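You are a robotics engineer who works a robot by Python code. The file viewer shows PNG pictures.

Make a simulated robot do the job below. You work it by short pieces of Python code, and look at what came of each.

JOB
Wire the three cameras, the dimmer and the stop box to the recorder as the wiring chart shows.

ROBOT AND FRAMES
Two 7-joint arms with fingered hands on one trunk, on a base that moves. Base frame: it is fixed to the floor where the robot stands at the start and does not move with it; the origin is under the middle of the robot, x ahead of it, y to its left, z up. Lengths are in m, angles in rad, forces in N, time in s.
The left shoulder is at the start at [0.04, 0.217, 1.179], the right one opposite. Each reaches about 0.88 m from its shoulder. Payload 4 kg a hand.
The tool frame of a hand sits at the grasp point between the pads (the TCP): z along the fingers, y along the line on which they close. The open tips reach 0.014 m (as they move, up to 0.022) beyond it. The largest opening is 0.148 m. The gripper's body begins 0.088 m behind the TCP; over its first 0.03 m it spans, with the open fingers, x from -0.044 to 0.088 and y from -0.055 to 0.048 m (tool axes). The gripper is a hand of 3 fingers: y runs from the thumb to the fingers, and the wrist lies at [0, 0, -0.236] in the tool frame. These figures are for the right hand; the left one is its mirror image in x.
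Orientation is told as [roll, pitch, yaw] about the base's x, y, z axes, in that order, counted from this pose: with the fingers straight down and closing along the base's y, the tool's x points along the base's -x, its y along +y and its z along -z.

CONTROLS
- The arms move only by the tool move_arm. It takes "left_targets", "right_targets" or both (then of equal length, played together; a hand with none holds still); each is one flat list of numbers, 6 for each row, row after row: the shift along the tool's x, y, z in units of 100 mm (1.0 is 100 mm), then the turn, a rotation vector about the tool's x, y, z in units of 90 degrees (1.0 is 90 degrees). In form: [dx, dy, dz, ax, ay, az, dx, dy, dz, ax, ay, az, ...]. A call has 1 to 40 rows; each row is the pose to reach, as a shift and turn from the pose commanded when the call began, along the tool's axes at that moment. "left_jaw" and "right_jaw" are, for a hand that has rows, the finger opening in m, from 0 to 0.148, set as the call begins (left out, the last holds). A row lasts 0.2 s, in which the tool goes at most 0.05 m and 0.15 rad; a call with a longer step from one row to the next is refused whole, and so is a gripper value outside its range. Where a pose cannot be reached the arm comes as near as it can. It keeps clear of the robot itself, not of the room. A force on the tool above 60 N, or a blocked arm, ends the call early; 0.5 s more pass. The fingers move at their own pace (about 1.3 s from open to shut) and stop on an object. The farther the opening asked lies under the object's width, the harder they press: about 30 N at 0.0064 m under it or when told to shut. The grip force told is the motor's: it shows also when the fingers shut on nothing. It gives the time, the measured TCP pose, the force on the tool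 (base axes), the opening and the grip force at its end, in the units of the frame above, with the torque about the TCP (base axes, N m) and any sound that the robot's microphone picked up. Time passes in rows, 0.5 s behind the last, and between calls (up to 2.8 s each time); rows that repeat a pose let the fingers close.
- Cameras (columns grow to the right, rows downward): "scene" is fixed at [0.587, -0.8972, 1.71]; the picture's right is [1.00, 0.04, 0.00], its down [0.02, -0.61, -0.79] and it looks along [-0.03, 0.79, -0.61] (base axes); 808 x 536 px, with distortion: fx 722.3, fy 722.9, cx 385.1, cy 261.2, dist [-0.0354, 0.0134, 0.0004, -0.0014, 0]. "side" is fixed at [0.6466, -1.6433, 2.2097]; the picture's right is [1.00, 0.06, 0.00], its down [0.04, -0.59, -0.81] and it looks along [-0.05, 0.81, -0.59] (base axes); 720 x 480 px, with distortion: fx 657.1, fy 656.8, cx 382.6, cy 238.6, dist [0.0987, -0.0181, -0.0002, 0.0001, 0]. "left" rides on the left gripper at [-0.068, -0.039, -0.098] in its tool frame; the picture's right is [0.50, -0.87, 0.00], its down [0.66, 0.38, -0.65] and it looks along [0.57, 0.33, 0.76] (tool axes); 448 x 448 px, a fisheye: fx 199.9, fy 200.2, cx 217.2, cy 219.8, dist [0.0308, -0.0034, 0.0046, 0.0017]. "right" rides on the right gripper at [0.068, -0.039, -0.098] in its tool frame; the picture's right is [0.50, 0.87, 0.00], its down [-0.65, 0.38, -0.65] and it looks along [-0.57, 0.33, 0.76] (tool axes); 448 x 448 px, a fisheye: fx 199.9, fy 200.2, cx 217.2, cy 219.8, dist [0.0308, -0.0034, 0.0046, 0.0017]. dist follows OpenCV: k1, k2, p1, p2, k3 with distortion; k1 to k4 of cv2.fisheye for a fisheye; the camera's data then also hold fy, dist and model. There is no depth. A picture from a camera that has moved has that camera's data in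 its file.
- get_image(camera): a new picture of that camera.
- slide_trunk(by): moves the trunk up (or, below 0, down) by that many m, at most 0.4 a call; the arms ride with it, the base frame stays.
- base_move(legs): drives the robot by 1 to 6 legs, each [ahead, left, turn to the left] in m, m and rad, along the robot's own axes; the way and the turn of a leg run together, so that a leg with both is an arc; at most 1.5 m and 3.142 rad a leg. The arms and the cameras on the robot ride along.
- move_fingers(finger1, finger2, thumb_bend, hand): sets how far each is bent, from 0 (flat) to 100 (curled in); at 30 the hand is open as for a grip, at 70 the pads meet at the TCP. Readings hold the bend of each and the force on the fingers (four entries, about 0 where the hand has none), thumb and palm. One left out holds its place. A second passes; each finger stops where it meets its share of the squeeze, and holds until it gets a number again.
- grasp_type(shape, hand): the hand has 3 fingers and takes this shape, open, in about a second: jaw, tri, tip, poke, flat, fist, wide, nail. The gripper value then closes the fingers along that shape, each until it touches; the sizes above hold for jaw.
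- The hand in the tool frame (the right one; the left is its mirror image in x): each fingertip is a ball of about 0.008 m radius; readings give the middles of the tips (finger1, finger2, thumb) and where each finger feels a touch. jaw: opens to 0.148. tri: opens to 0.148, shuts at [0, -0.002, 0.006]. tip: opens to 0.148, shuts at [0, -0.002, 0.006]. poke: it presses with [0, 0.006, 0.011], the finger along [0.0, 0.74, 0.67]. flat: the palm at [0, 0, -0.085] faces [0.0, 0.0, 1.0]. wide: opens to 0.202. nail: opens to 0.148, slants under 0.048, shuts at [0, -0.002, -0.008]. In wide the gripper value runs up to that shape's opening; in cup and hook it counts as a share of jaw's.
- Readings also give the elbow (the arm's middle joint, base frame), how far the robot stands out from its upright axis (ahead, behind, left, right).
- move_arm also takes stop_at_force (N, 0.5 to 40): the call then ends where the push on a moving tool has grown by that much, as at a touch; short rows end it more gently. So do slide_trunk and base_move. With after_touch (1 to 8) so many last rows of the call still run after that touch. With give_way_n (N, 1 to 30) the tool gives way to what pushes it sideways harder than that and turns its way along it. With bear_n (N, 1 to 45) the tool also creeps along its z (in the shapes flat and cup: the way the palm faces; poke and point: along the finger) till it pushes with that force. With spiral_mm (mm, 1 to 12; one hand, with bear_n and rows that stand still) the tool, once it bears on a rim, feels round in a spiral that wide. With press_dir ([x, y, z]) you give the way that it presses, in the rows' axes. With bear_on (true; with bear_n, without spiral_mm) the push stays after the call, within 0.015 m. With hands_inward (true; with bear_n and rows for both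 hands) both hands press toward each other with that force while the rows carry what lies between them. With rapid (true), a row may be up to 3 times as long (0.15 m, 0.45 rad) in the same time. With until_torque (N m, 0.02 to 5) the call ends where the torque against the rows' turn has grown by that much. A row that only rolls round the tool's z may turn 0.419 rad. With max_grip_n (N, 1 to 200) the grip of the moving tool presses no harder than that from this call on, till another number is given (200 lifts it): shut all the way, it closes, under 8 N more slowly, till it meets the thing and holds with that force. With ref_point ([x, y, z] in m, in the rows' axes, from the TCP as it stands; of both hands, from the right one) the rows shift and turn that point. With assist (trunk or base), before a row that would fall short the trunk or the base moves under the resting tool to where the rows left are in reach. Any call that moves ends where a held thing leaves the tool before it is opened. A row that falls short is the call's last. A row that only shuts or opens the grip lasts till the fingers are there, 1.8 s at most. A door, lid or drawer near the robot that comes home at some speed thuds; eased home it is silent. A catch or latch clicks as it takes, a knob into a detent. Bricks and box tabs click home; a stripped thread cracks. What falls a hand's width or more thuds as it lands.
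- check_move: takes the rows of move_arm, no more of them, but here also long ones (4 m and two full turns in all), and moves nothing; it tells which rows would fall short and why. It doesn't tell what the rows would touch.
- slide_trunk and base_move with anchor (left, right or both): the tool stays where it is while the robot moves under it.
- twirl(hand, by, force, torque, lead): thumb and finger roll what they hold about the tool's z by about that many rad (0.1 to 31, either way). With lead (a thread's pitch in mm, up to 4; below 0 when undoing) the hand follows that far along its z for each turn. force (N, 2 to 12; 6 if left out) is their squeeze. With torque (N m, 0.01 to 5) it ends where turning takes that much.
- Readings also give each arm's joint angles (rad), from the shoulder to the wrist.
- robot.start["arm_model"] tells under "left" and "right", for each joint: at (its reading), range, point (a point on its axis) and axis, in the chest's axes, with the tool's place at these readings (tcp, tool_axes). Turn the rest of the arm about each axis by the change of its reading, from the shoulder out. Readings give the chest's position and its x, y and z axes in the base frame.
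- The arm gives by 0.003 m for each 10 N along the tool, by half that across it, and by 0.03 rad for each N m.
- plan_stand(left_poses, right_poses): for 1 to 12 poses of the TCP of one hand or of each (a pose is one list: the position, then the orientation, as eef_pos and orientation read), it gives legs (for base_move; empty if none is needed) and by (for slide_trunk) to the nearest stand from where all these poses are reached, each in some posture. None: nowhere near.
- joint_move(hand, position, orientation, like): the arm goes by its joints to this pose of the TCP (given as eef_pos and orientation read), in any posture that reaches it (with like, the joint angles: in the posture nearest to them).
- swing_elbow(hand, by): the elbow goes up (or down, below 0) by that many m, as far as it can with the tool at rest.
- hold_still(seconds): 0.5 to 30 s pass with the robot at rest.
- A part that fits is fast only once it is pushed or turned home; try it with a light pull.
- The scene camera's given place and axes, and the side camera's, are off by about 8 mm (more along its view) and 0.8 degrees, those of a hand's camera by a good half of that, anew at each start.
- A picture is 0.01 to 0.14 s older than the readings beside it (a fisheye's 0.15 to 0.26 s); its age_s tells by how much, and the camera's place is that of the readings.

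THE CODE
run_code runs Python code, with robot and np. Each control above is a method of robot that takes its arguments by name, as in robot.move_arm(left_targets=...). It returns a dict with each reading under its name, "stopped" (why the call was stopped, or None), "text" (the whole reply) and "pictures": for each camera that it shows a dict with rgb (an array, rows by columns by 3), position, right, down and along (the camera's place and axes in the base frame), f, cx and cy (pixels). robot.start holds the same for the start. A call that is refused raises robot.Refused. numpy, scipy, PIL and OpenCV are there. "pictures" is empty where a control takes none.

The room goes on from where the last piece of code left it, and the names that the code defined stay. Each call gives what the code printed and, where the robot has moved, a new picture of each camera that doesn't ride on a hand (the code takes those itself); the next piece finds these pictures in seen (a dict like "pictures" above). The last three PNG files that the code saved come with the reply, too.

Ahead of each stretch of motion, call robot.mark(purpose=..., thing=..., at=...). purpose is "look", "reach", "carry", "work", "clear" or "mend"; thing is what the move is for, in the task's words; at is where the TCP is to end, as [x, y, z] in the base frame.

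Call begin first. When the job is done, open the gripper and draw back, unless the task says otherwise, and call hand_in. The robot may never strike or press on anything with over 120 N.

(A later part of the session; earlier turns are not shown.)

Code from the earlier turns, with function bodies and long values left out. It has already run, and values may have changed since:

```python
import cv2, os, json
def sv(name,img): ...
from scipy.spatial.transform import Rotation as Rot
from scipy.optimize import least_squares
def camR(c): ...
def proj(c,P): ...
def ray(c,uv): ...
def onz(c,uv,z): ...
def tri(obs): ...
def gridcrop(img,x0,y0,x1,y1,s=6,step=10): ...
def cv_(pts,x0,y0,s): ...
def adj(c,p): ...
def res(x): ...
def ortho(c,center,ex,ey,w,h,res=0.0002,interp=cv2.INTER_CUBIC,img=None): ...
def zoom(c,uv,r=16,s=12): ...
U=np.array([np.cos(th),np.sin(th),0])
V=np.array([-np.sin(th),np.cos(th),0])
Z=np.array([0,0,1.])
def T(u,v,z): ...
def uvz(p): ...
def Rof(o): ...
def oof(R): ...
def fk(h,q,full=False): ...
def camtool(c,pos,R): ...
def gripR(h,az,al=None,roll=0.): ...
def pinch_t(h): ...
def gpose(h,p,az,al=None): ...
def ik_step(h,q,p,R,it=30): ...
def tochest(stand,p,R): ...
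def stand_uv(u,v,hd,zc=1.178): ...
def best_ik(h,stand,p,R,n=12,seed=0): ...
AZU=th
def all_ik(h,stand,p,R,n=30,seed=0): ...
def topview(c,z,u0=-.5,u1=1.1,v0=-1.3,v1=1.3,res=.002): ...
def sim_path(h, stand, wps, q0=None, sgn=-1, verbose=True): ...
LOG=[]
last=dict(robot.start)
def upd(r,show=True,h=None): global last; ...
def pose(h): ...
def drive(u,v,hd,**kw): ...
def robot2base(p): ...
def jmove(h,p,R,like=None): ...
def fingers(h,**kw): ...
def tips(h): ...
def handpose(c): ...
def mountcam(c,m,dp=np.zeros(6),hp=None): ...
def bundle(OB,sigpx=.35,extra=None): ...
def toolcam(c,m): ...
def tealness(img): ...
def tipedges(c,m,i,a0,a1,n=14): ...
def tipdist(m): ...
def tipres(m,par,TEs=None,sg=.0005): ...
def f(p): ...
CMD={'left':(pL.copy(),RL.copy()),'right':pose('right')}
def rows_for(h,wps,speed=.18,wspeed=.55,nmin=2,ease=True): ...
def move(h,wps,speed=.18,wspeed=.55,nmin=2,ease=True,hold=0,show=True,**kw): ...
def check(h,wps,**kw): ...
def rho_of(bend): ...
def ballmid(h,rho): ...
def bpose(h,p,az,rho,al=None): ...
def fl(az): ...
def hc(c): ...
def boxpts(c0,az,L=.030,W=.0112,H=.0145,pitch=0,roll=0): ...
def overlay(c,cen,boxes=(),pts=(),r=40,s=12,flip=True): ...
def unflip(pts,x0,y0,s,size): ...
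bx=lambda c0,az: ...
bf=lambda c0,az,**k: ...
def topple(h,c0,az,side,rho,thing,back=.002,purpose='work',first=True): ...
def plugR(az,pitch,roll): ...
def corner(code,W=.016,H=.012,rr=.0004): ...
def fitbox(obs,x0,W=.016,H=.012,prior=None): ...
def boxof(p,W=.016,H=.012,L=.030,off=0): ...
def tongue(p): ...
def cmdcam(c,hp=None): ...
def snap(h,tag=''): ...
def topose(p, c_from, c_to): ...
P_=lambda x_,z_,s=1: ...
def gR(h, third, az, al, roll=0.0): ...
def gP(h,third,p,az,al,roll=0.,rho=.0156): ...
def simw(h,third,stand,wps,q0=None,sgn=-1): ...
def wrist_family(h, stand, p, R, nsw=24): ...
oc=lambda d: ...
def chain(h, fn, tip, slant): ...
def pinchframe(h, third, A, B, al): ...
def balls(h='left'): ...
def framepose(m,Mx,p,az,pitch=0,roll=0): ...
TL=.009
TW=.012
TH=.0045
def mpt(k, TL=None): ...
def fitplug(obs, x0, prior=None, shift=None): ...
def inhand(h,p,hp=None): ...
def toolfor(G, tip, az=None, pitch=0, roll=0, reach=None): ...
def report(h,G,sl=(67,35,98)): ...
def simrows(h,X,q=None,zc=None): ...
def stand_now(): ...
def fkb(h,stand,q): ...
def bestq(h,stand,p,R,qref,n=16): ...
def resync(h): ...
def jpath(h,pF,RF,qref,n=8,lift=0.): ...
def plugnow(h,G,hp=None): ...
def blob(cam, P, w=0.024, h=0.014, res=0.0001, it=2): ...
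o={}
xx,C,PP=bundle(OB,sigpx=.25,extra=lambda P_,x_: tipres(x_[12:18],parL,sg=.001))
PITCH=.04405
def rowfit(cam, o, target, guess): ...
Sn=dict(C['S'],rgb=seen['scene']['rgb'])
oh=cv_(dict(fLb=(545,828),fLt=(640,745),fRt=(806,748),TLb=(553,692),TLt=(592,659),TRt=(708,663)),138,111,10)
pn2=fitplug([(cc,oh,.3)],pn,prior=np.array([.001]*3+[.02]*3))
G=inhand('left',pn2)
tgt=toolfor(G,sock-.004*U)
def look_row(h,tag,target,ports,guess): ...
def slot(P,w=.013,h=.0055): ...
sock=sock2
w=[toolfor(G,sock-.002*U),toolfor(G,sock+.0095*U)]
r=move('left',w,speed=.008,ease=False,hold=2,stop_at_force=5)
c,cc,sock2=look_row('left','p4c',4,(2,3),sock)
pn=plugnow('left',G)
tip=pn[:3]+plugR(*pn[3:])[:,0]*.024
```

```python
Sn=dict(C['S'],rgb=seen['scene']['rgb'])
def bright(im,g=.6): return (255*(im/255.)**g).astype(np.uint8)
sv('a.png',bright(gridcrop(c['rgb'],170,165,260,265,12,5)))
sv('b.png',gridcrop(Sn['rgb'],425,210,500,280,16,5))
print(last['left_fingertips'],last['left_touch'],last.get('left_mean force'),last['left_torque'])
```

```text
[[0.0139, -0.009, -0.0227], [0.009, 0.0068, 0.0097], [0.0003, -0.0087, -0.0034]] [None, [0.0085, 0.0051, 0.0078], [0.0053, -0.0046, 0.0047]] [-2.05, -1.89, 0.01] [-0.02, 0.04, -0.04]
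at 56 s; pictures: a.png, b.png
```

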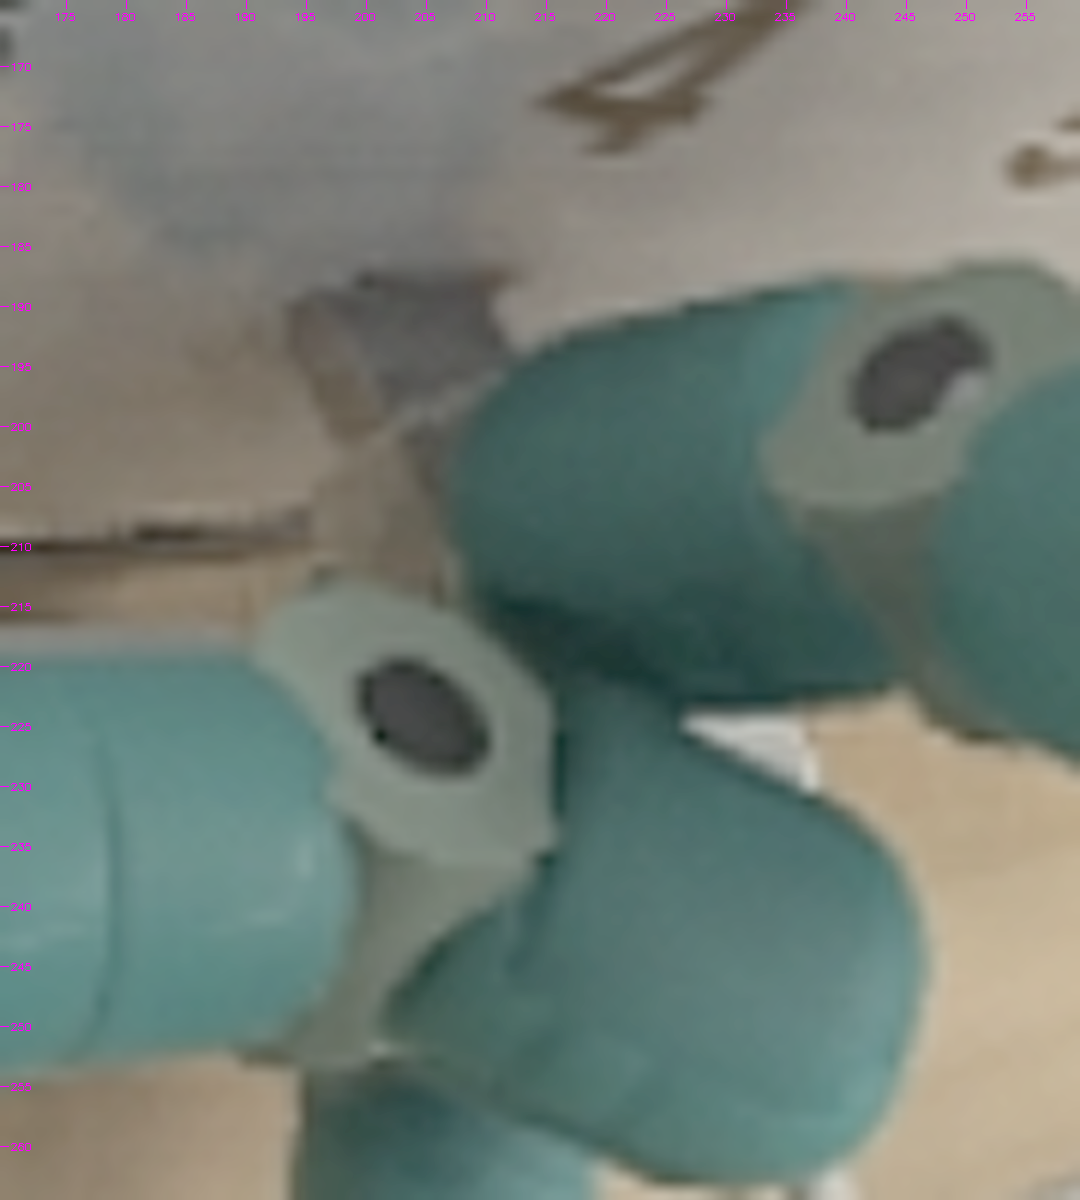

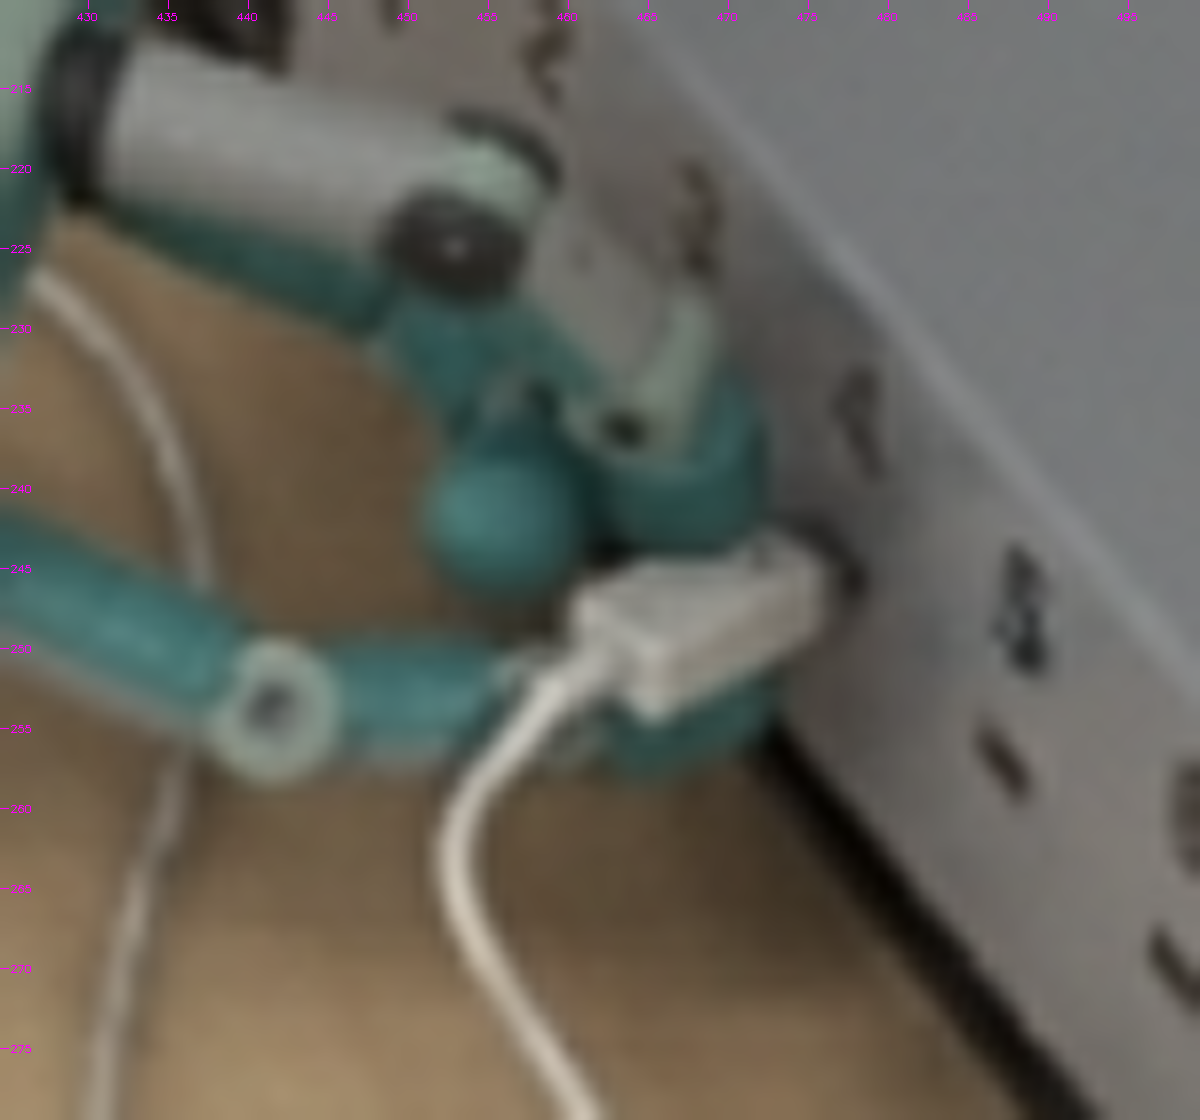

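```python
oh=cv_(dict(TLt=(325,292),TLb=(290,318),fLt=(402,425),fLb=(312,482)),170,165,12)
os_=cv_(dict(rRt=(655,660),rRb=(652,718),rLt=(577,600),fRt=(822,572),fRb=(820,625)),425,210,16)
d=sock2-PP['p4']; Sn2=dict(Sn,position=Sn['position']+d)
pq=fitplug([(cc,oh,.5),(Sn2,os_,.3)],pn+[-.005,0,0,.4,0,0],shift=.0004)
Rq=plugR(*pq[3:]); 
for k in('TLt','TRt','TLb','TRb'): print(k,(uvz(pq[:3]+Rq@mpt(k)-sock2)*1000).round(1))
Gq=inhand('left',pq); report('left',Gq)
sv('a.png',np.hstack([bright(overlay(cc,pq[:3],[boxof(pq),tongue(pq),slot(sock2)],r=35,s=12,flip=False)),overlay(Sn2,pq[:3],[boxof(pq),tongue(pq)],r=21,s=20,flip=False)]))
```

```text
centre [ 0.7608 -0.0524  0.8321] az 15.1 pitch 2.8 roll -5.9 rms 1.30 sd [0.4 0.3 0.4] [1.  0.9 1.9] shift [0.1 0.1 0.1]
TLt [-0.2  7.8  1.5]
TRt [ 2.7 -3.1  2.7]
TLb [ 0.1  7.5 -2.4]
TRb [ 3.  -3.5 -1.2]
   thumb [[-12.0, 9.0, 15.0], [-19.0, 7.0, 35.0], [-35.0, 17.0, 62.0], [-61.0, 57.0, 70.0]]
   f2 [[-13.0, 4.0, -8.0], [-29.0, 16.0, -9.0], [-58.0, 33.0, -10.0], [-83.0, 70.0, 9.0]]
   f1 [[-33.0, 17.0, 17.0], [-17.0, 30.0, 13.0], [-6.0, 61.0, 15.0], [-29.0, 100.0, 31.0]]
   cam [-11.  97.  99.] palm [-66.  87.  42.] wrist [-143.  188.   92.] (fwd,left,up from the body front)
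crop origin 183 183 scale 12 size 840 
crop origin 447 227 scale 20 size 840
at 56 s; pictures: a.png
```

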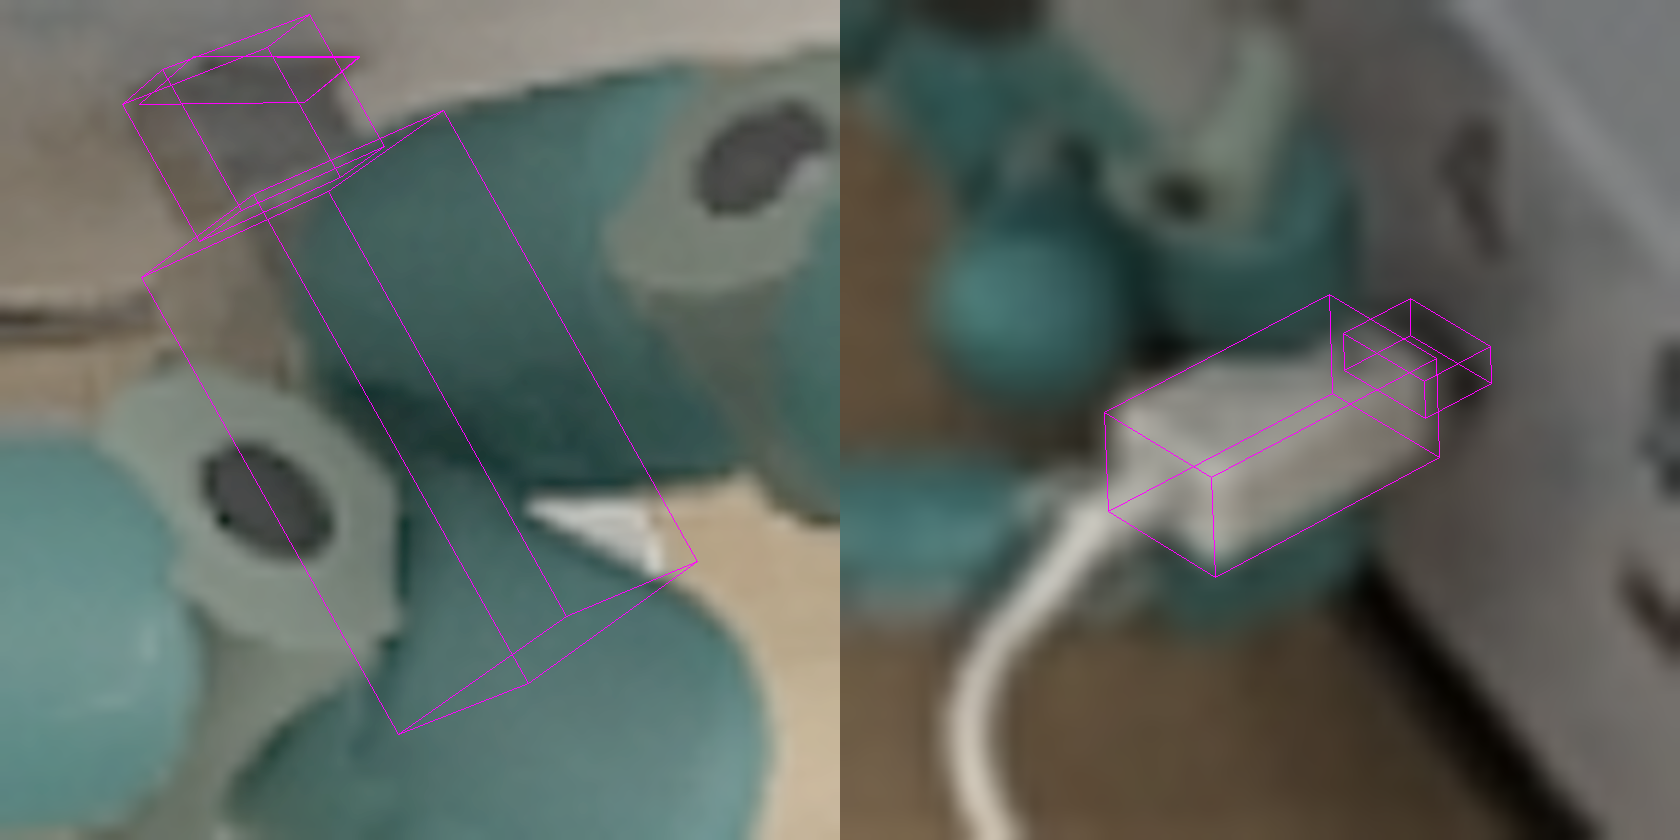

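```python
G=Gq; sock=sock2
tipq=pq[:3]+Rq[:,0]*.024
w=[toolfor(G,tipq-.002*U,pq[3],pq[4],pq[5]),toolfor(G,sock-.002*U)]
txt=check('left',w,speed=.01,wspeed=.2); print(txt)
robot.mark(purpose='mend',thing='white lead plug into port 4',at=w[-1][0].round(3).tolist())
if txt.startswith('every'): move('left',w,speed=.01,wspeed=.2,hold=2)
tips('left')
c,cc,sock2=look_row('left','p4d',4,(2,3,5),sock)
def show_ins(h,c,cc,G,sock2,S_=True):
    pn=plugnow(h,G); tip=pn[:3]+plugR(*pn[3:])[:,0]*.024; print('tip - socket mm',(uvz(tip-sock2)*1000).round(2))
    sv('a.png',np.hstack([bright(overlay(cc,pn[:3]+.012*U,[boxof(pn),tongue(pn),slot(sock2)],r=25,s=16,flip=False)),bright(overlay(cc,pn[:3]+.012*U,[],r=25,s=16,flip=False))]))
    return pn
pn=show_ins('left',c,cc,G,sock2)
Sn=dict(C['S'],rgb=robot.get_image(camera='scene')['pictures']['scene']['rgb']); Sn2=dict(Sn,position=Sn['position']+sock2-PP['p4'])
sv('b.png',np.hstack([overlay(Sn2,pn[:3],[boxof(pn),tongue(pn)],r=20,s=20,flip=False),overlay(Sn2,pn[:3],[],r=20,s=20,flip=False)]))
```

```text
every row is in reach
left fingertips at the last pose, as now bent (base frame): [[0.685, 0.266, 0.851], [0.712, 0.262, 0.827], [0.71, 0.267, 0.849]]
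t 61.9 left uvz [ 0.7589 -0.0377  0.8383] F [-0.6 -0.3 -0.3] w 0.0096 gf 6.0 q [ 1.52  1.2  -2.53  1.34  0.78  0.88  3.01]
  rows 11 err mm [-2.6 -1.8 -0.9] rot [ 0.005 -0.009  0.009]
bend [88.0, 66.0, 65.0] rho [0.0166 0.0113 0.0087] z [-0.0227  0.0097 -0.0034] ff [0.0, 5.7, 0.0, 0.0, 5.6, 0.0] w 0.0096 gf 6.0 {'left_touch': [None, [0.0085, 0.0056, 0.0084], [0.0046, -0.0046, 0.0043]]}
socket [ 0.7815 -0.0478  0.8363] dir [0.0068 0.0085] rms 1.06 sd mm [0.07 0.05 0.14]
tip - socket mm [-0.94 -0.5  -3.11]
crop origin 184 177 scale 16 size 800 
crop origin 184 177 scale 16 size 800 
crop origin 446 228 scale 20 size 800 
crop origin 446 228 scale 20 size 800
at 62 s; pictures: scene, side, a.png, b.png
```

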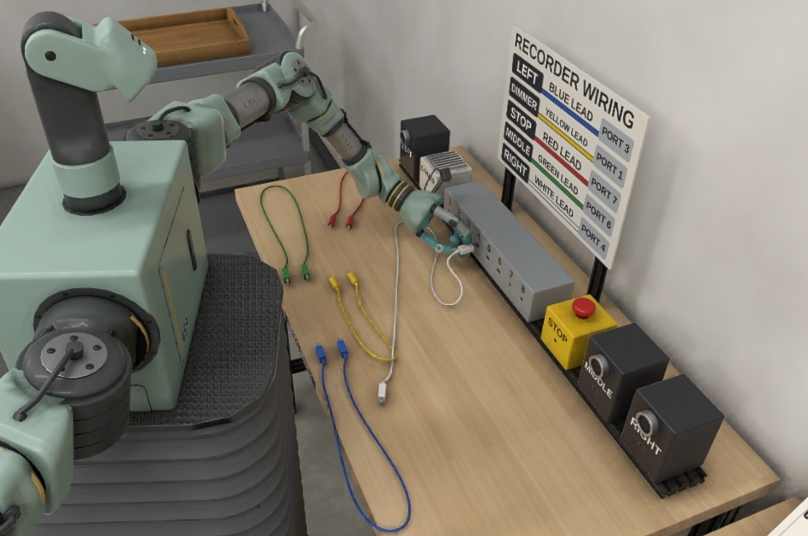

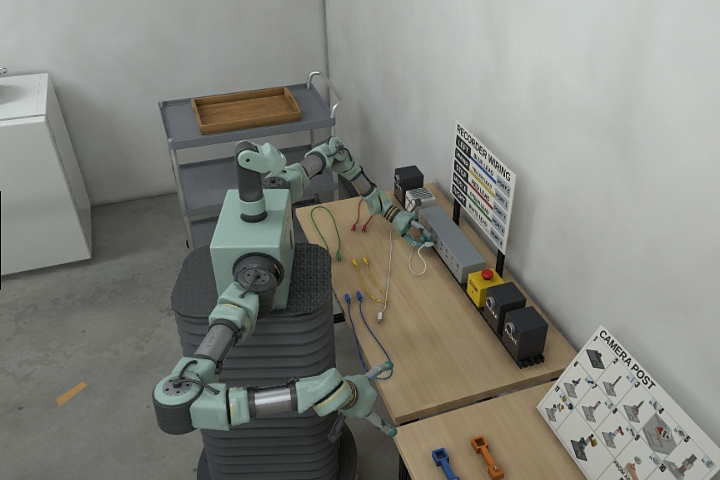

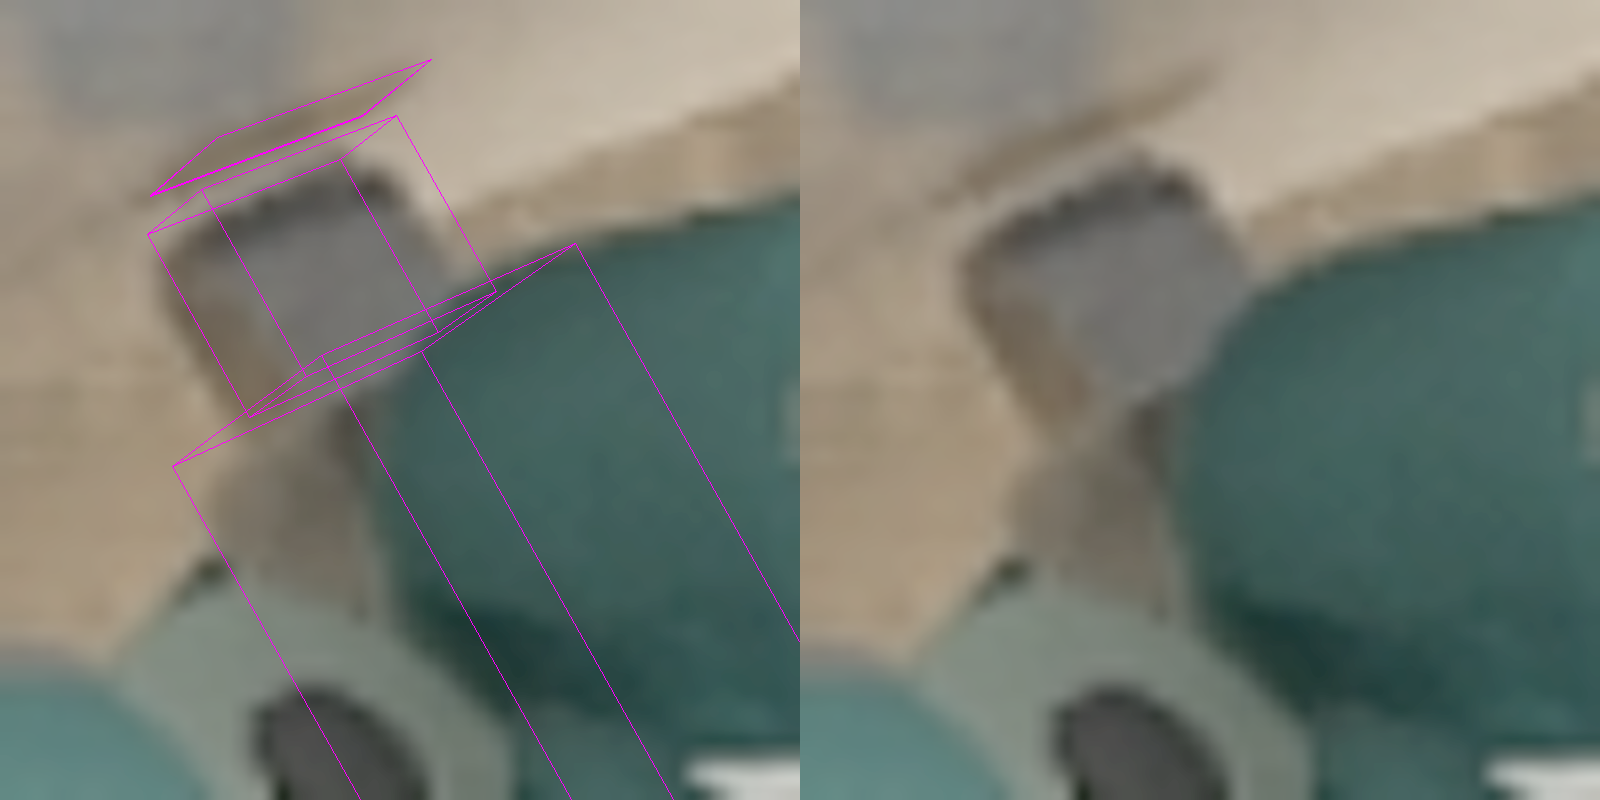

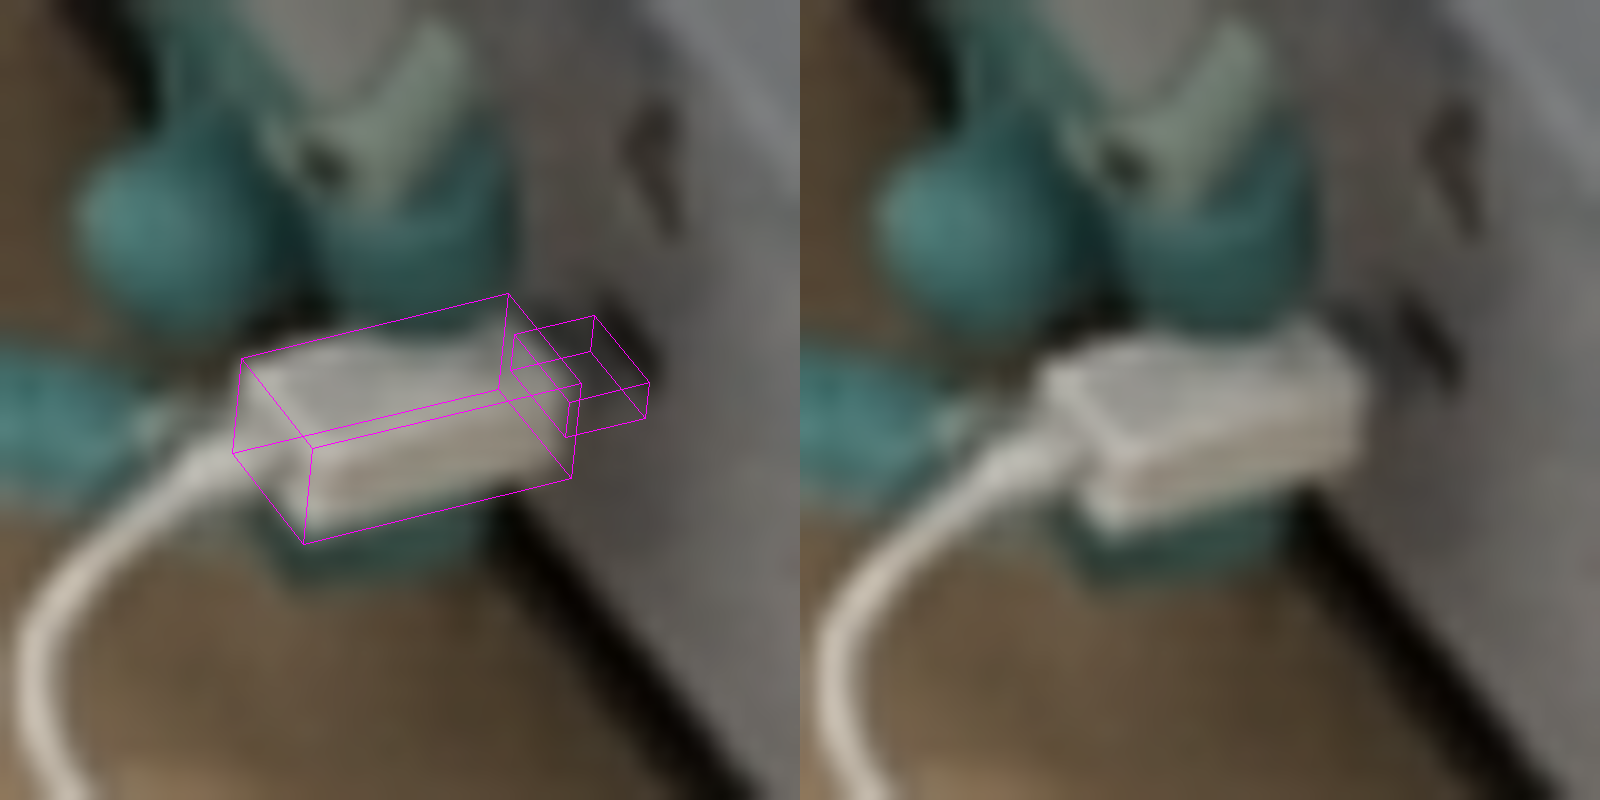

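```python
pT,RT=toolfor(G,sock+.005*U); q0=np.array(last['left_joint angles'])
for s_ in[(.10,-.30,.08),(.10,-.2,.08),(.10,-.12,.08),(.10,-.05,.08),(.10,-.12,.3)]:
    stand=stand_uv(*s_); 
    q=bestq('left',stand,pT,RT,np.array([.8,1.2,-1.6,1.5,1.3,.8,2.3]))
    print(s_,None if q is None else (q.round(2),uvz(fkb('left',stand,q)[2][3]).round(2)))
print(last['left_elbow'],last['trunk travel left (down, up)'])
```

```text
(0.1, -0.3, 0.08) None
(0.1, -0.2, 0.08) (array([ 1.51,  1.06, -2.46,  1.46,  1.09,  0.68,  2.86]), array([0.49, 0.22, 1.15]))
(0.1, -0.12, 0.08) (array([ 1.28,  1.03, -2.03,  1.54,  1.36,  0.38,  2.64]), array([0.49, 0.29, 1.11]))
(0.1, -0.05, 0.08) (array([ 1.18,  0.92, -1.84,  1.56,  1.9 ,  0.28,  2.11]), array([0.5 , 0.33, 1.08]))
(0.1, -0.12, 0.3) (array([ 1.48,  0.62, -2.37,  1.35,  1.32,  0.57,  2.81]), array([0.48, 0.25, 1.13]))
[0.355, 0.3276, 1.1484] [-0.348, 0.157]
at 62 s; pictures: none, as the robot has not moved
```

```python
for zc in(1.10,1.178,1.28):
  for s_ in[(.10,-.15,.08),(.10,-.05,.08),(.10,.05,.08),(.10,-.1,-.25)]:
    stand=stand_uv(*s_,zc)
    q=bestq('left',stand,pT,RT,np.array([.9,1.1,-1.6,1.5,1.7,.8,1.9]),n=8)
    print(zc,s_,None if q is None else (q.round(2),uvz(fkb('left',stand,q)[2][3]).round(2)))
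```

```text
1.1 (0.1, -0.15, 0.08) (array([ 1.61,  1.15, -2.25,  1.69,  1.29,  0.3 ,  2.82]), array([0.47, 0.29, 1.09]))
1.1 (0.1, -0.05, 0.08) (array([ 1.47,  0.98, -2.02,  1.73,  2.31,  0.27,  1.83]), array([0.51, 0.34, 1.07]))
1.1 (0.1, 0.05, 0.08) (array([ 1.55,  0.72, -2.14,  1.68,  2.51,  0.48,  1.69]), array([0.55, 0.36, 1.08]))
1.1 (0.1, -0.1, -0.25) (array([ 0.9 ,  1.58, -1.53,  1.91,  1.82,  0.29,  2.21]), array([0.5 , 0.32, 1.09]))
1.178 (0.1, -0.15, 0.08) (array([ 1.3 ,  1.07, -2.07,  1.52,  1.17,  0.43,  2.8 ]), array([0.48, 0.27, 1.11]))
1.178 (0.1, -0.05, 0.08) (array([ 1.13,  0.93, -1.76,  1.56,  1.96,  0.23,  2.04]), array([0.5 , 0.33, 1.07]))
1.178 (0.1, 0.05, 0.08) (array([ 1.33,  0.67, -2.05,  1.51,  2.23,  0.47,  1.86]), array([0.55, 0.34, 1.09]))
1.178 (0.1, -0.1, -0.25) (array([ 0.84,  1.44, -1.67,  1.75,  1.55,  0.5 ,  2.34]), array([0.52, 0.3 , 1.13]))
1.28 (0.1, -0.15, 0.08) (array([ 1.09,  0.88, -2.11,  1.19,  1.07,  0.7 ,  2.8 ]), array([0.49, 0.22, 1.15]))
1.28 (0.1, -0.05, 0.08) (array([ 1.08,  0.74, -2.02,  1.24,  1.41,  0.54,  2.53]), array([0.51, 0.28, 1.13]))
1.28 (0.1, 0.05, 0.08) (array([ 0.95,  0.58, -1.69,  1.18,  1.71,  0.31,  2.19]), array([0.51, 0.32, 1.09]))
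1.28 (0.1, -0.1, -0.25) (array([ 0.79,  1.21, -1.86,  1.44,  1.35,  0.77,  2.44]), array([0.55, 0.25, 1.17]))
at 62 s; pictures: none, as the robot has not moved
```

```python
p,R=CMD['left']
robot.mark(purpose='mend',thing='white lead plug into port 4',at=(p-.009*U).round(3).tolist())
move('left',[(p-.009*U+.002*Z,R)],speed=.03)
r=drive(.11,-.13,-.12,anchor='left'); tips('left'); print(last['left_elbow'],last['chest position'])
p,R=pose('left'); print('vs cmd',uvz(p-CMD['left'][0]),Rot.from_matrix(R@CMD['left'][1].T).as_rotvec())
```

```text
t 63.1 left uvz [ 0.7516 -0.0377  0.8415] F [ 0.8  0.5 -1. ] w 0.0096 gf 5.7 q [ 1.54  1.22 -2.54  1.37  0.77  0.86  3.01]
  rows 2 err mm [-0.9 -1.8  0.3] rot [ 0.007 -0.009  0.   ]
t 63.5 left uvz [ 0.7515 -0.0375  0.8413] F [-0.4 -0.2 -0.2] w 0.0096 gf 5.4 q [ 1.54  1.22 -2.54  1.37  0.77  0.86  3.01]
t 63.5 right uvz [ 0.2737 -0.804   1.0298] F [-0.9  0.   0.5] w 0.1478 gf 0.0 q [ 1.33  1.9  -1.32  2.08  2.56 -1.24 -1.63]
base [ 0.0989 -0.3021] 0.081
bend [88.0, 66.0, 65.0] rho [0.0166 0.0113 0.0087] z [-0.0227  0.0097 -0.0034] ff [0.1, 5.7, 0.0, 0.0, 5.6, 0.0] w 0.0096 gf 5.4 {'left_touch': [None, [0.0097, 0.0049, 0.0081], [0.0048, -0.0049, 0.005]]}
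[0.3458, 0.3333, 1.1514] [0.2135, -0.2346, 1.1791]
vs cmd [-0.0011 -0.0016  0.0001] [ 0.0068 -0.0088  0.0001]
at 64 s; pictures: scene, side
```

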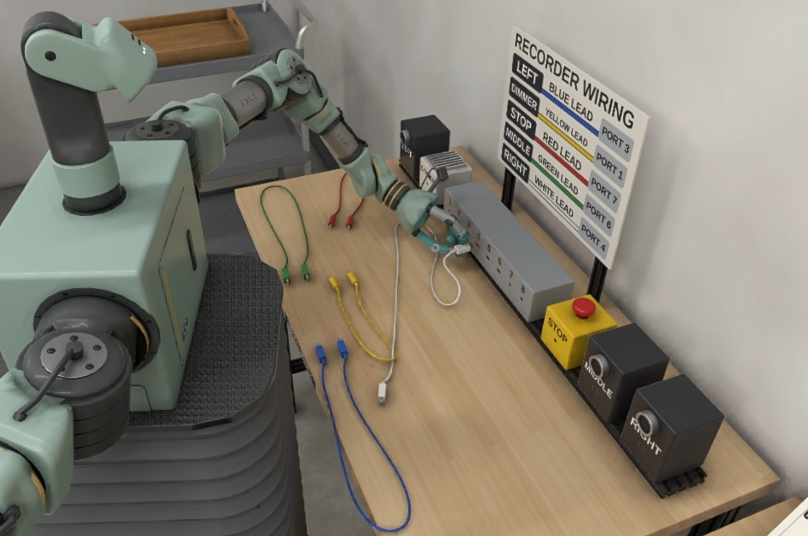

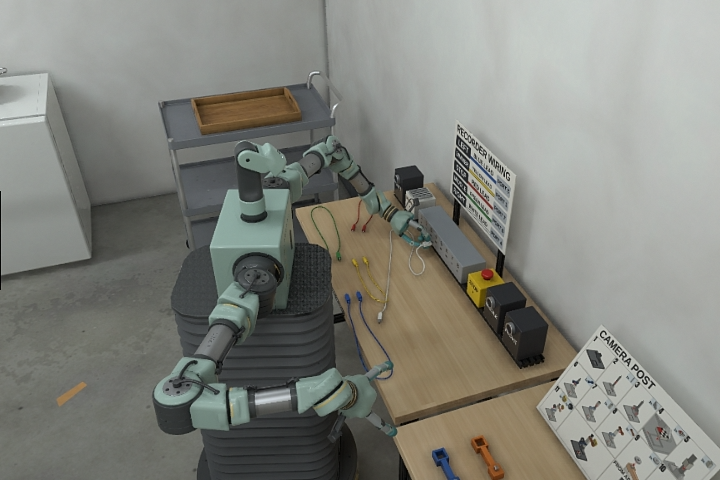

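```python
print([l for l in r['text'].split('\n') if not l.startswith(('left_','right_'))]); print(r['stopped'], r.keys())
print([l for l in LOG[-2]['text'].split('\n') if not l.startswith(('left_','right_'))])
```

```text
['clock: 63.5', 'trunk travel left (down, up): [-0.351, 0.155]', 'robot x, y, heading: [0.2114, -0.2374, 0.081]', 'stands out: [0.541, 0.276, 0.642, 0.641]', 'chest position: [0.2135, -0.2346, 1.1791]', 'chest axes: [[0.9966, 0.0823, -0.0024], [-0.0823, 0.9966, 0.0], [0.0023, 0.0002, 1.0]]', 'cut short: leg 1']
None dict_keys(['stopped', 'text', 'clock', 'left_eef_pos', 'left_orientation', 'left_contact_force', 'left_torque', 'left_grip_width', 'left_gripper_force', 'left_shape', 'left_bend', 'left_finger forces', 'left_fingertips', 'left_touch', 'left_joint angles', 'left_elbow', 'right_eef_pos', 'right_orientation', 'right_contact_force', 'right_torque', 'right_grip_width', 'right_gripper_force', 'right_shape', 'right_bend', 'right_finger forces', 'right_fingertips', 'right_joint angles', 'right_elbow', 'trunk travel left (down, up)', 'robot x, y, heading', 'stands out', 'chest position', 'chest axes', 'cut short', 'pictures'])
['clock: 63.1', "left joints allow a turn about the tool's z of: [6.283, 0.0]", 'trunk travel left (down, up): [-0.348, 0.157]', 'robot x, y, heading: [0.2114, -0.2374, 0.081]', 'stands out: [0.541, 0.276, 0.642, 0.641]', 'chest position: [0.2136, -0.2346, 1.1791]', 'chest axes: [[0.9966, 0.0823, -0.0025], [-0.0823, 0.9966, 0.0], [0.0024, 0.0002, 1.0]]']
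at 64 s; pictures: none, as the robot has not moved
```

```python
tgt=toolfor(G,sock-.014*U+.002*Z,AZU+np.radians(14),np.radians(2),np.radians(-5))
robot.mark(purpose='mend',thing='white lead plug into port 4',at=tgt[0].round(3).tolist())
move('left',[tgt],speed=.03,wspeed=.3)
r=drive(.11,-.15,-.15,anchor='left'); tips('left'); print(last['left_elbow'],last['chest position'],r.get('cut short'))
p,R=pose('left'); print('vs cmd',uvz(p-CMD['left'][0]),Rot.from_matrix(R@CMD['left'][1].T).as_rotvec())
```

```text
t 65.0 left uvz [ 0.745  -0.0415  0.8389] F [0.2 0.4 0.3] w 0.0096 gf 5.7 q [ 1.28  1.3  -2.22  1.57  1.25  0.77  2.59]
  rows 5 err mm [-1.8 -1.  -0.5] rot [ 0.007 -0.01  -0.002]
t 68.9 left uvz [ 0.7427 -0.0399  0.8386] F [0.1 0.2 0.5] w 0.0096 gf 4.7 q [ 1.17  1.36 -2.17  1.93  1.79  0.98  1.88]
t 68.9 right uvz [ 0.1647 -0.6796  1.0302] F [-0.  -0.3  0.5] w 0.1478 gf 0.0 q [ 1.33  1.9  -1.32  2.08  2.56 -1.24 -1.63]
base [ 0.1108 -0.1504] -0.148
bend [88.0, 66.0, 65.0] rho [0.0166 0.0113 0.0087] z [-0.0227  0.0097 -0.0034] ff [0.1, 5.6, 0.0, 0.0, 5.7, 0.0] w 0.0096 gf 4.7 {'left_touch': [None, [0.0089, 0.0051, 0.0072], [0.0051, -0.005, 0.0052]]}
[0.3683, 0.4531, 1.1266] [0.1638, -0.0938, 1.1807] None
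vs cmd [-0.0041  0.0006 -0.0008] [ 0.0104 -0.0067  0.006 ]
at 69 s; pictures: scene, side
```

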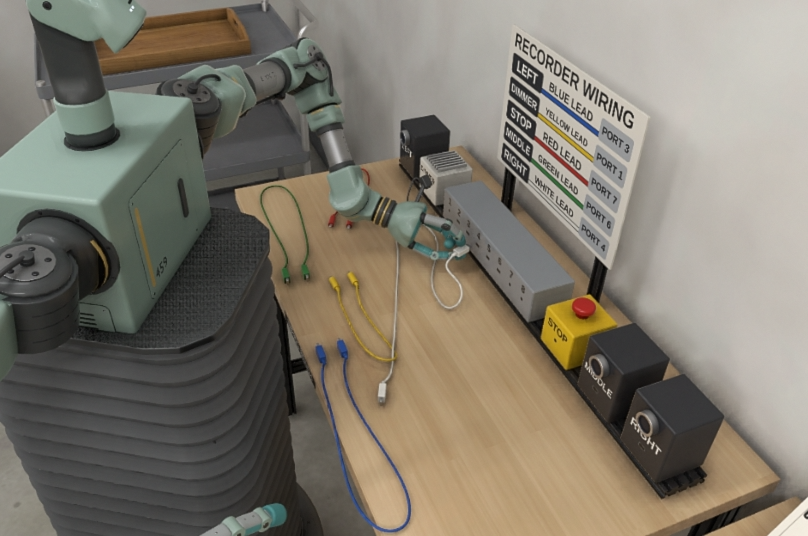

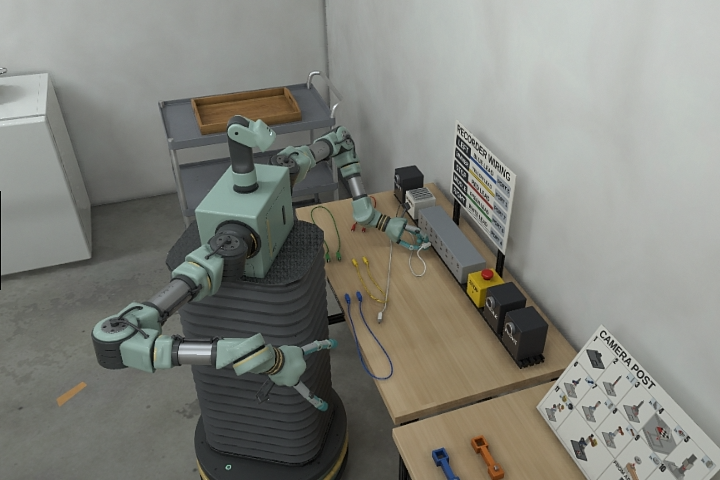

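```python
resync('left')
c,cc,sock=look_row('left','p4e',4,(2,3,4,5,6),PP['p4'])
pn=plugnow('left',G)
sv('a.png',np.hstack([bright(overlay(cc,pn[:3]+.012*U,[boxof(pn),tongue(pn),slot(sock)],r=25,s=16,flip=False)),bright(overlay(cc,pn[:3]+.012*U,[],r=25,s=16,flip=False))]))
Sn=dict(C['S'],rgb=seen['scene']['rgb']); Sn2=dict(Sn,position=Sn['position']+sock-PP['p4'])
sv('b.png',np.hstack([overlay(Sn2,pn[:3],[boxof(pn),tongue(pn)],r=20,s=20,flip=False),overlay(Sn2,pn[:3],[],r=20,s=20,flip=False)]))
```

```text
socket [ 0.7791 -0.0495  0.8336] dir [-0.0003 -0.0009] rms 0.56 sd mm [0.1  0.05 0.11]
crop origin 187 177 scale 16 size 800 
crop origin 187 177 scale 16 size 800 
crop origin 441 230 scale 20 size 800 
crop origin 441 230 scale 20 size 800
at 69 s; pictures: a.png, b.png
```

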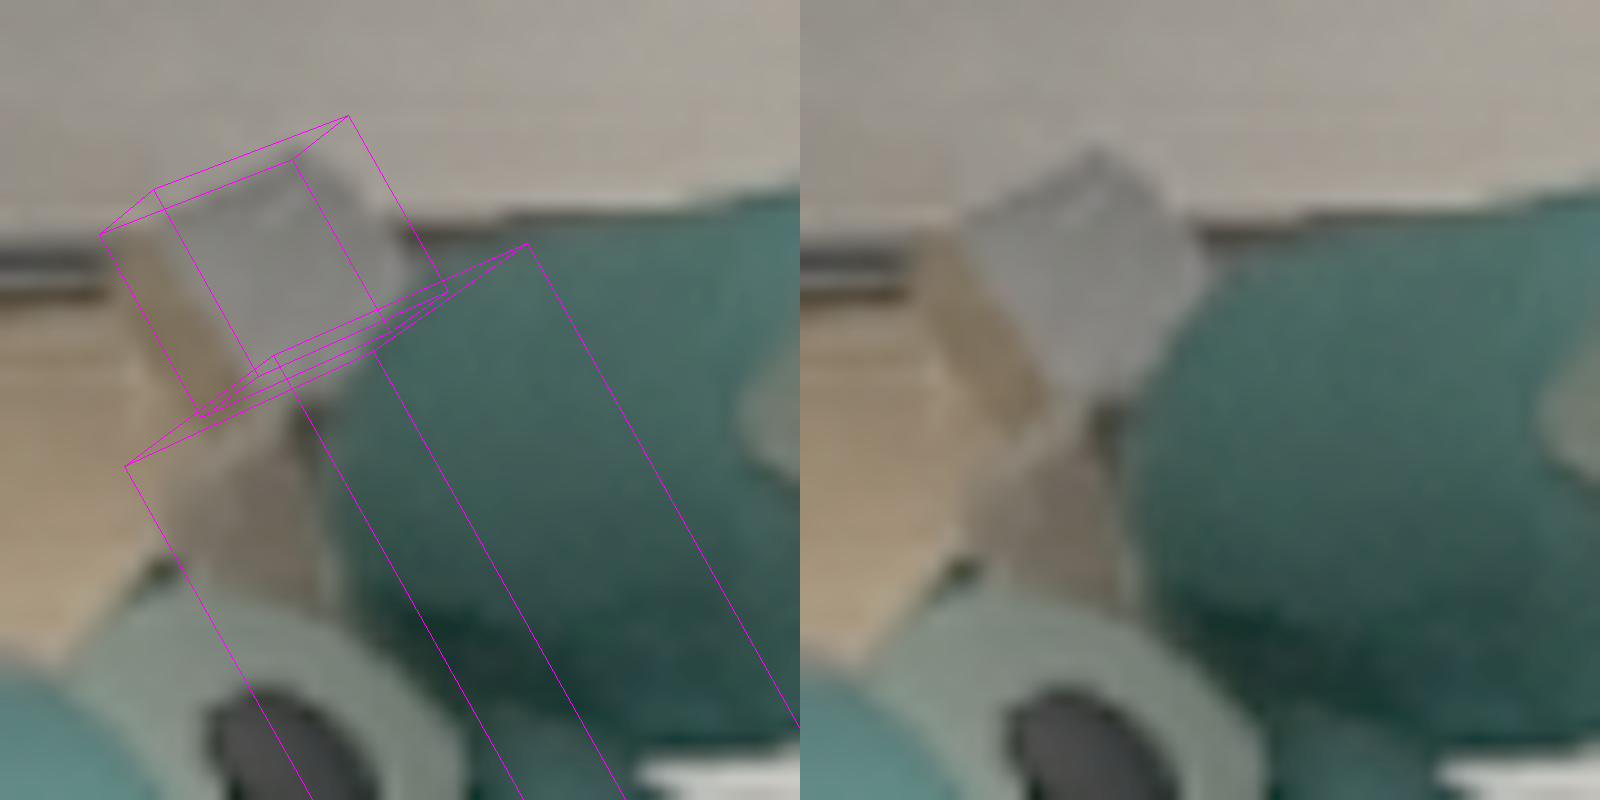

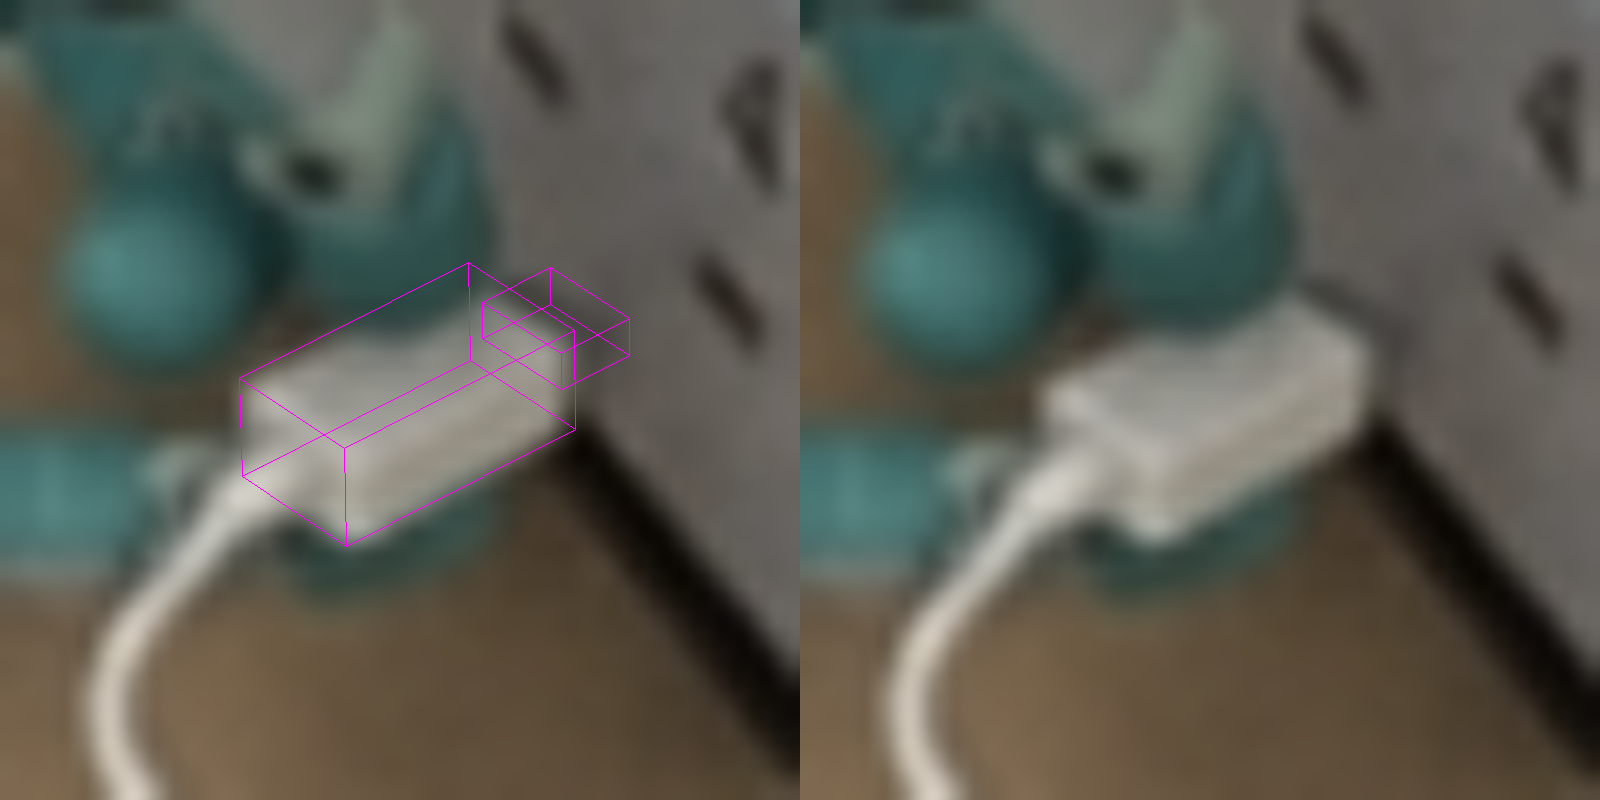

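```python
import time
c=snap('left','ctx'); cc=cmdcam(c)
Sx=robot.get_image(camera='scene')['pictures']['scene']; Sn2=dict(C['S'],rgb=Sx['rgb'])
pn=plugnow('left',G)
sv('a.png',cv2.resize(c['rgb'],None,fx=2,fy=2,interpolation=cv2.INTER_CUBIC))
sv('b.png',cv2.resize(Sx['rgb'],None,fx=2,fy=2,interpolation=cv2.INTER_CUBIC))
print(TL,TW,TH)
```

```text
0.009 0.012 0.0045
at 69 s; pictures: a.png, b.png
```

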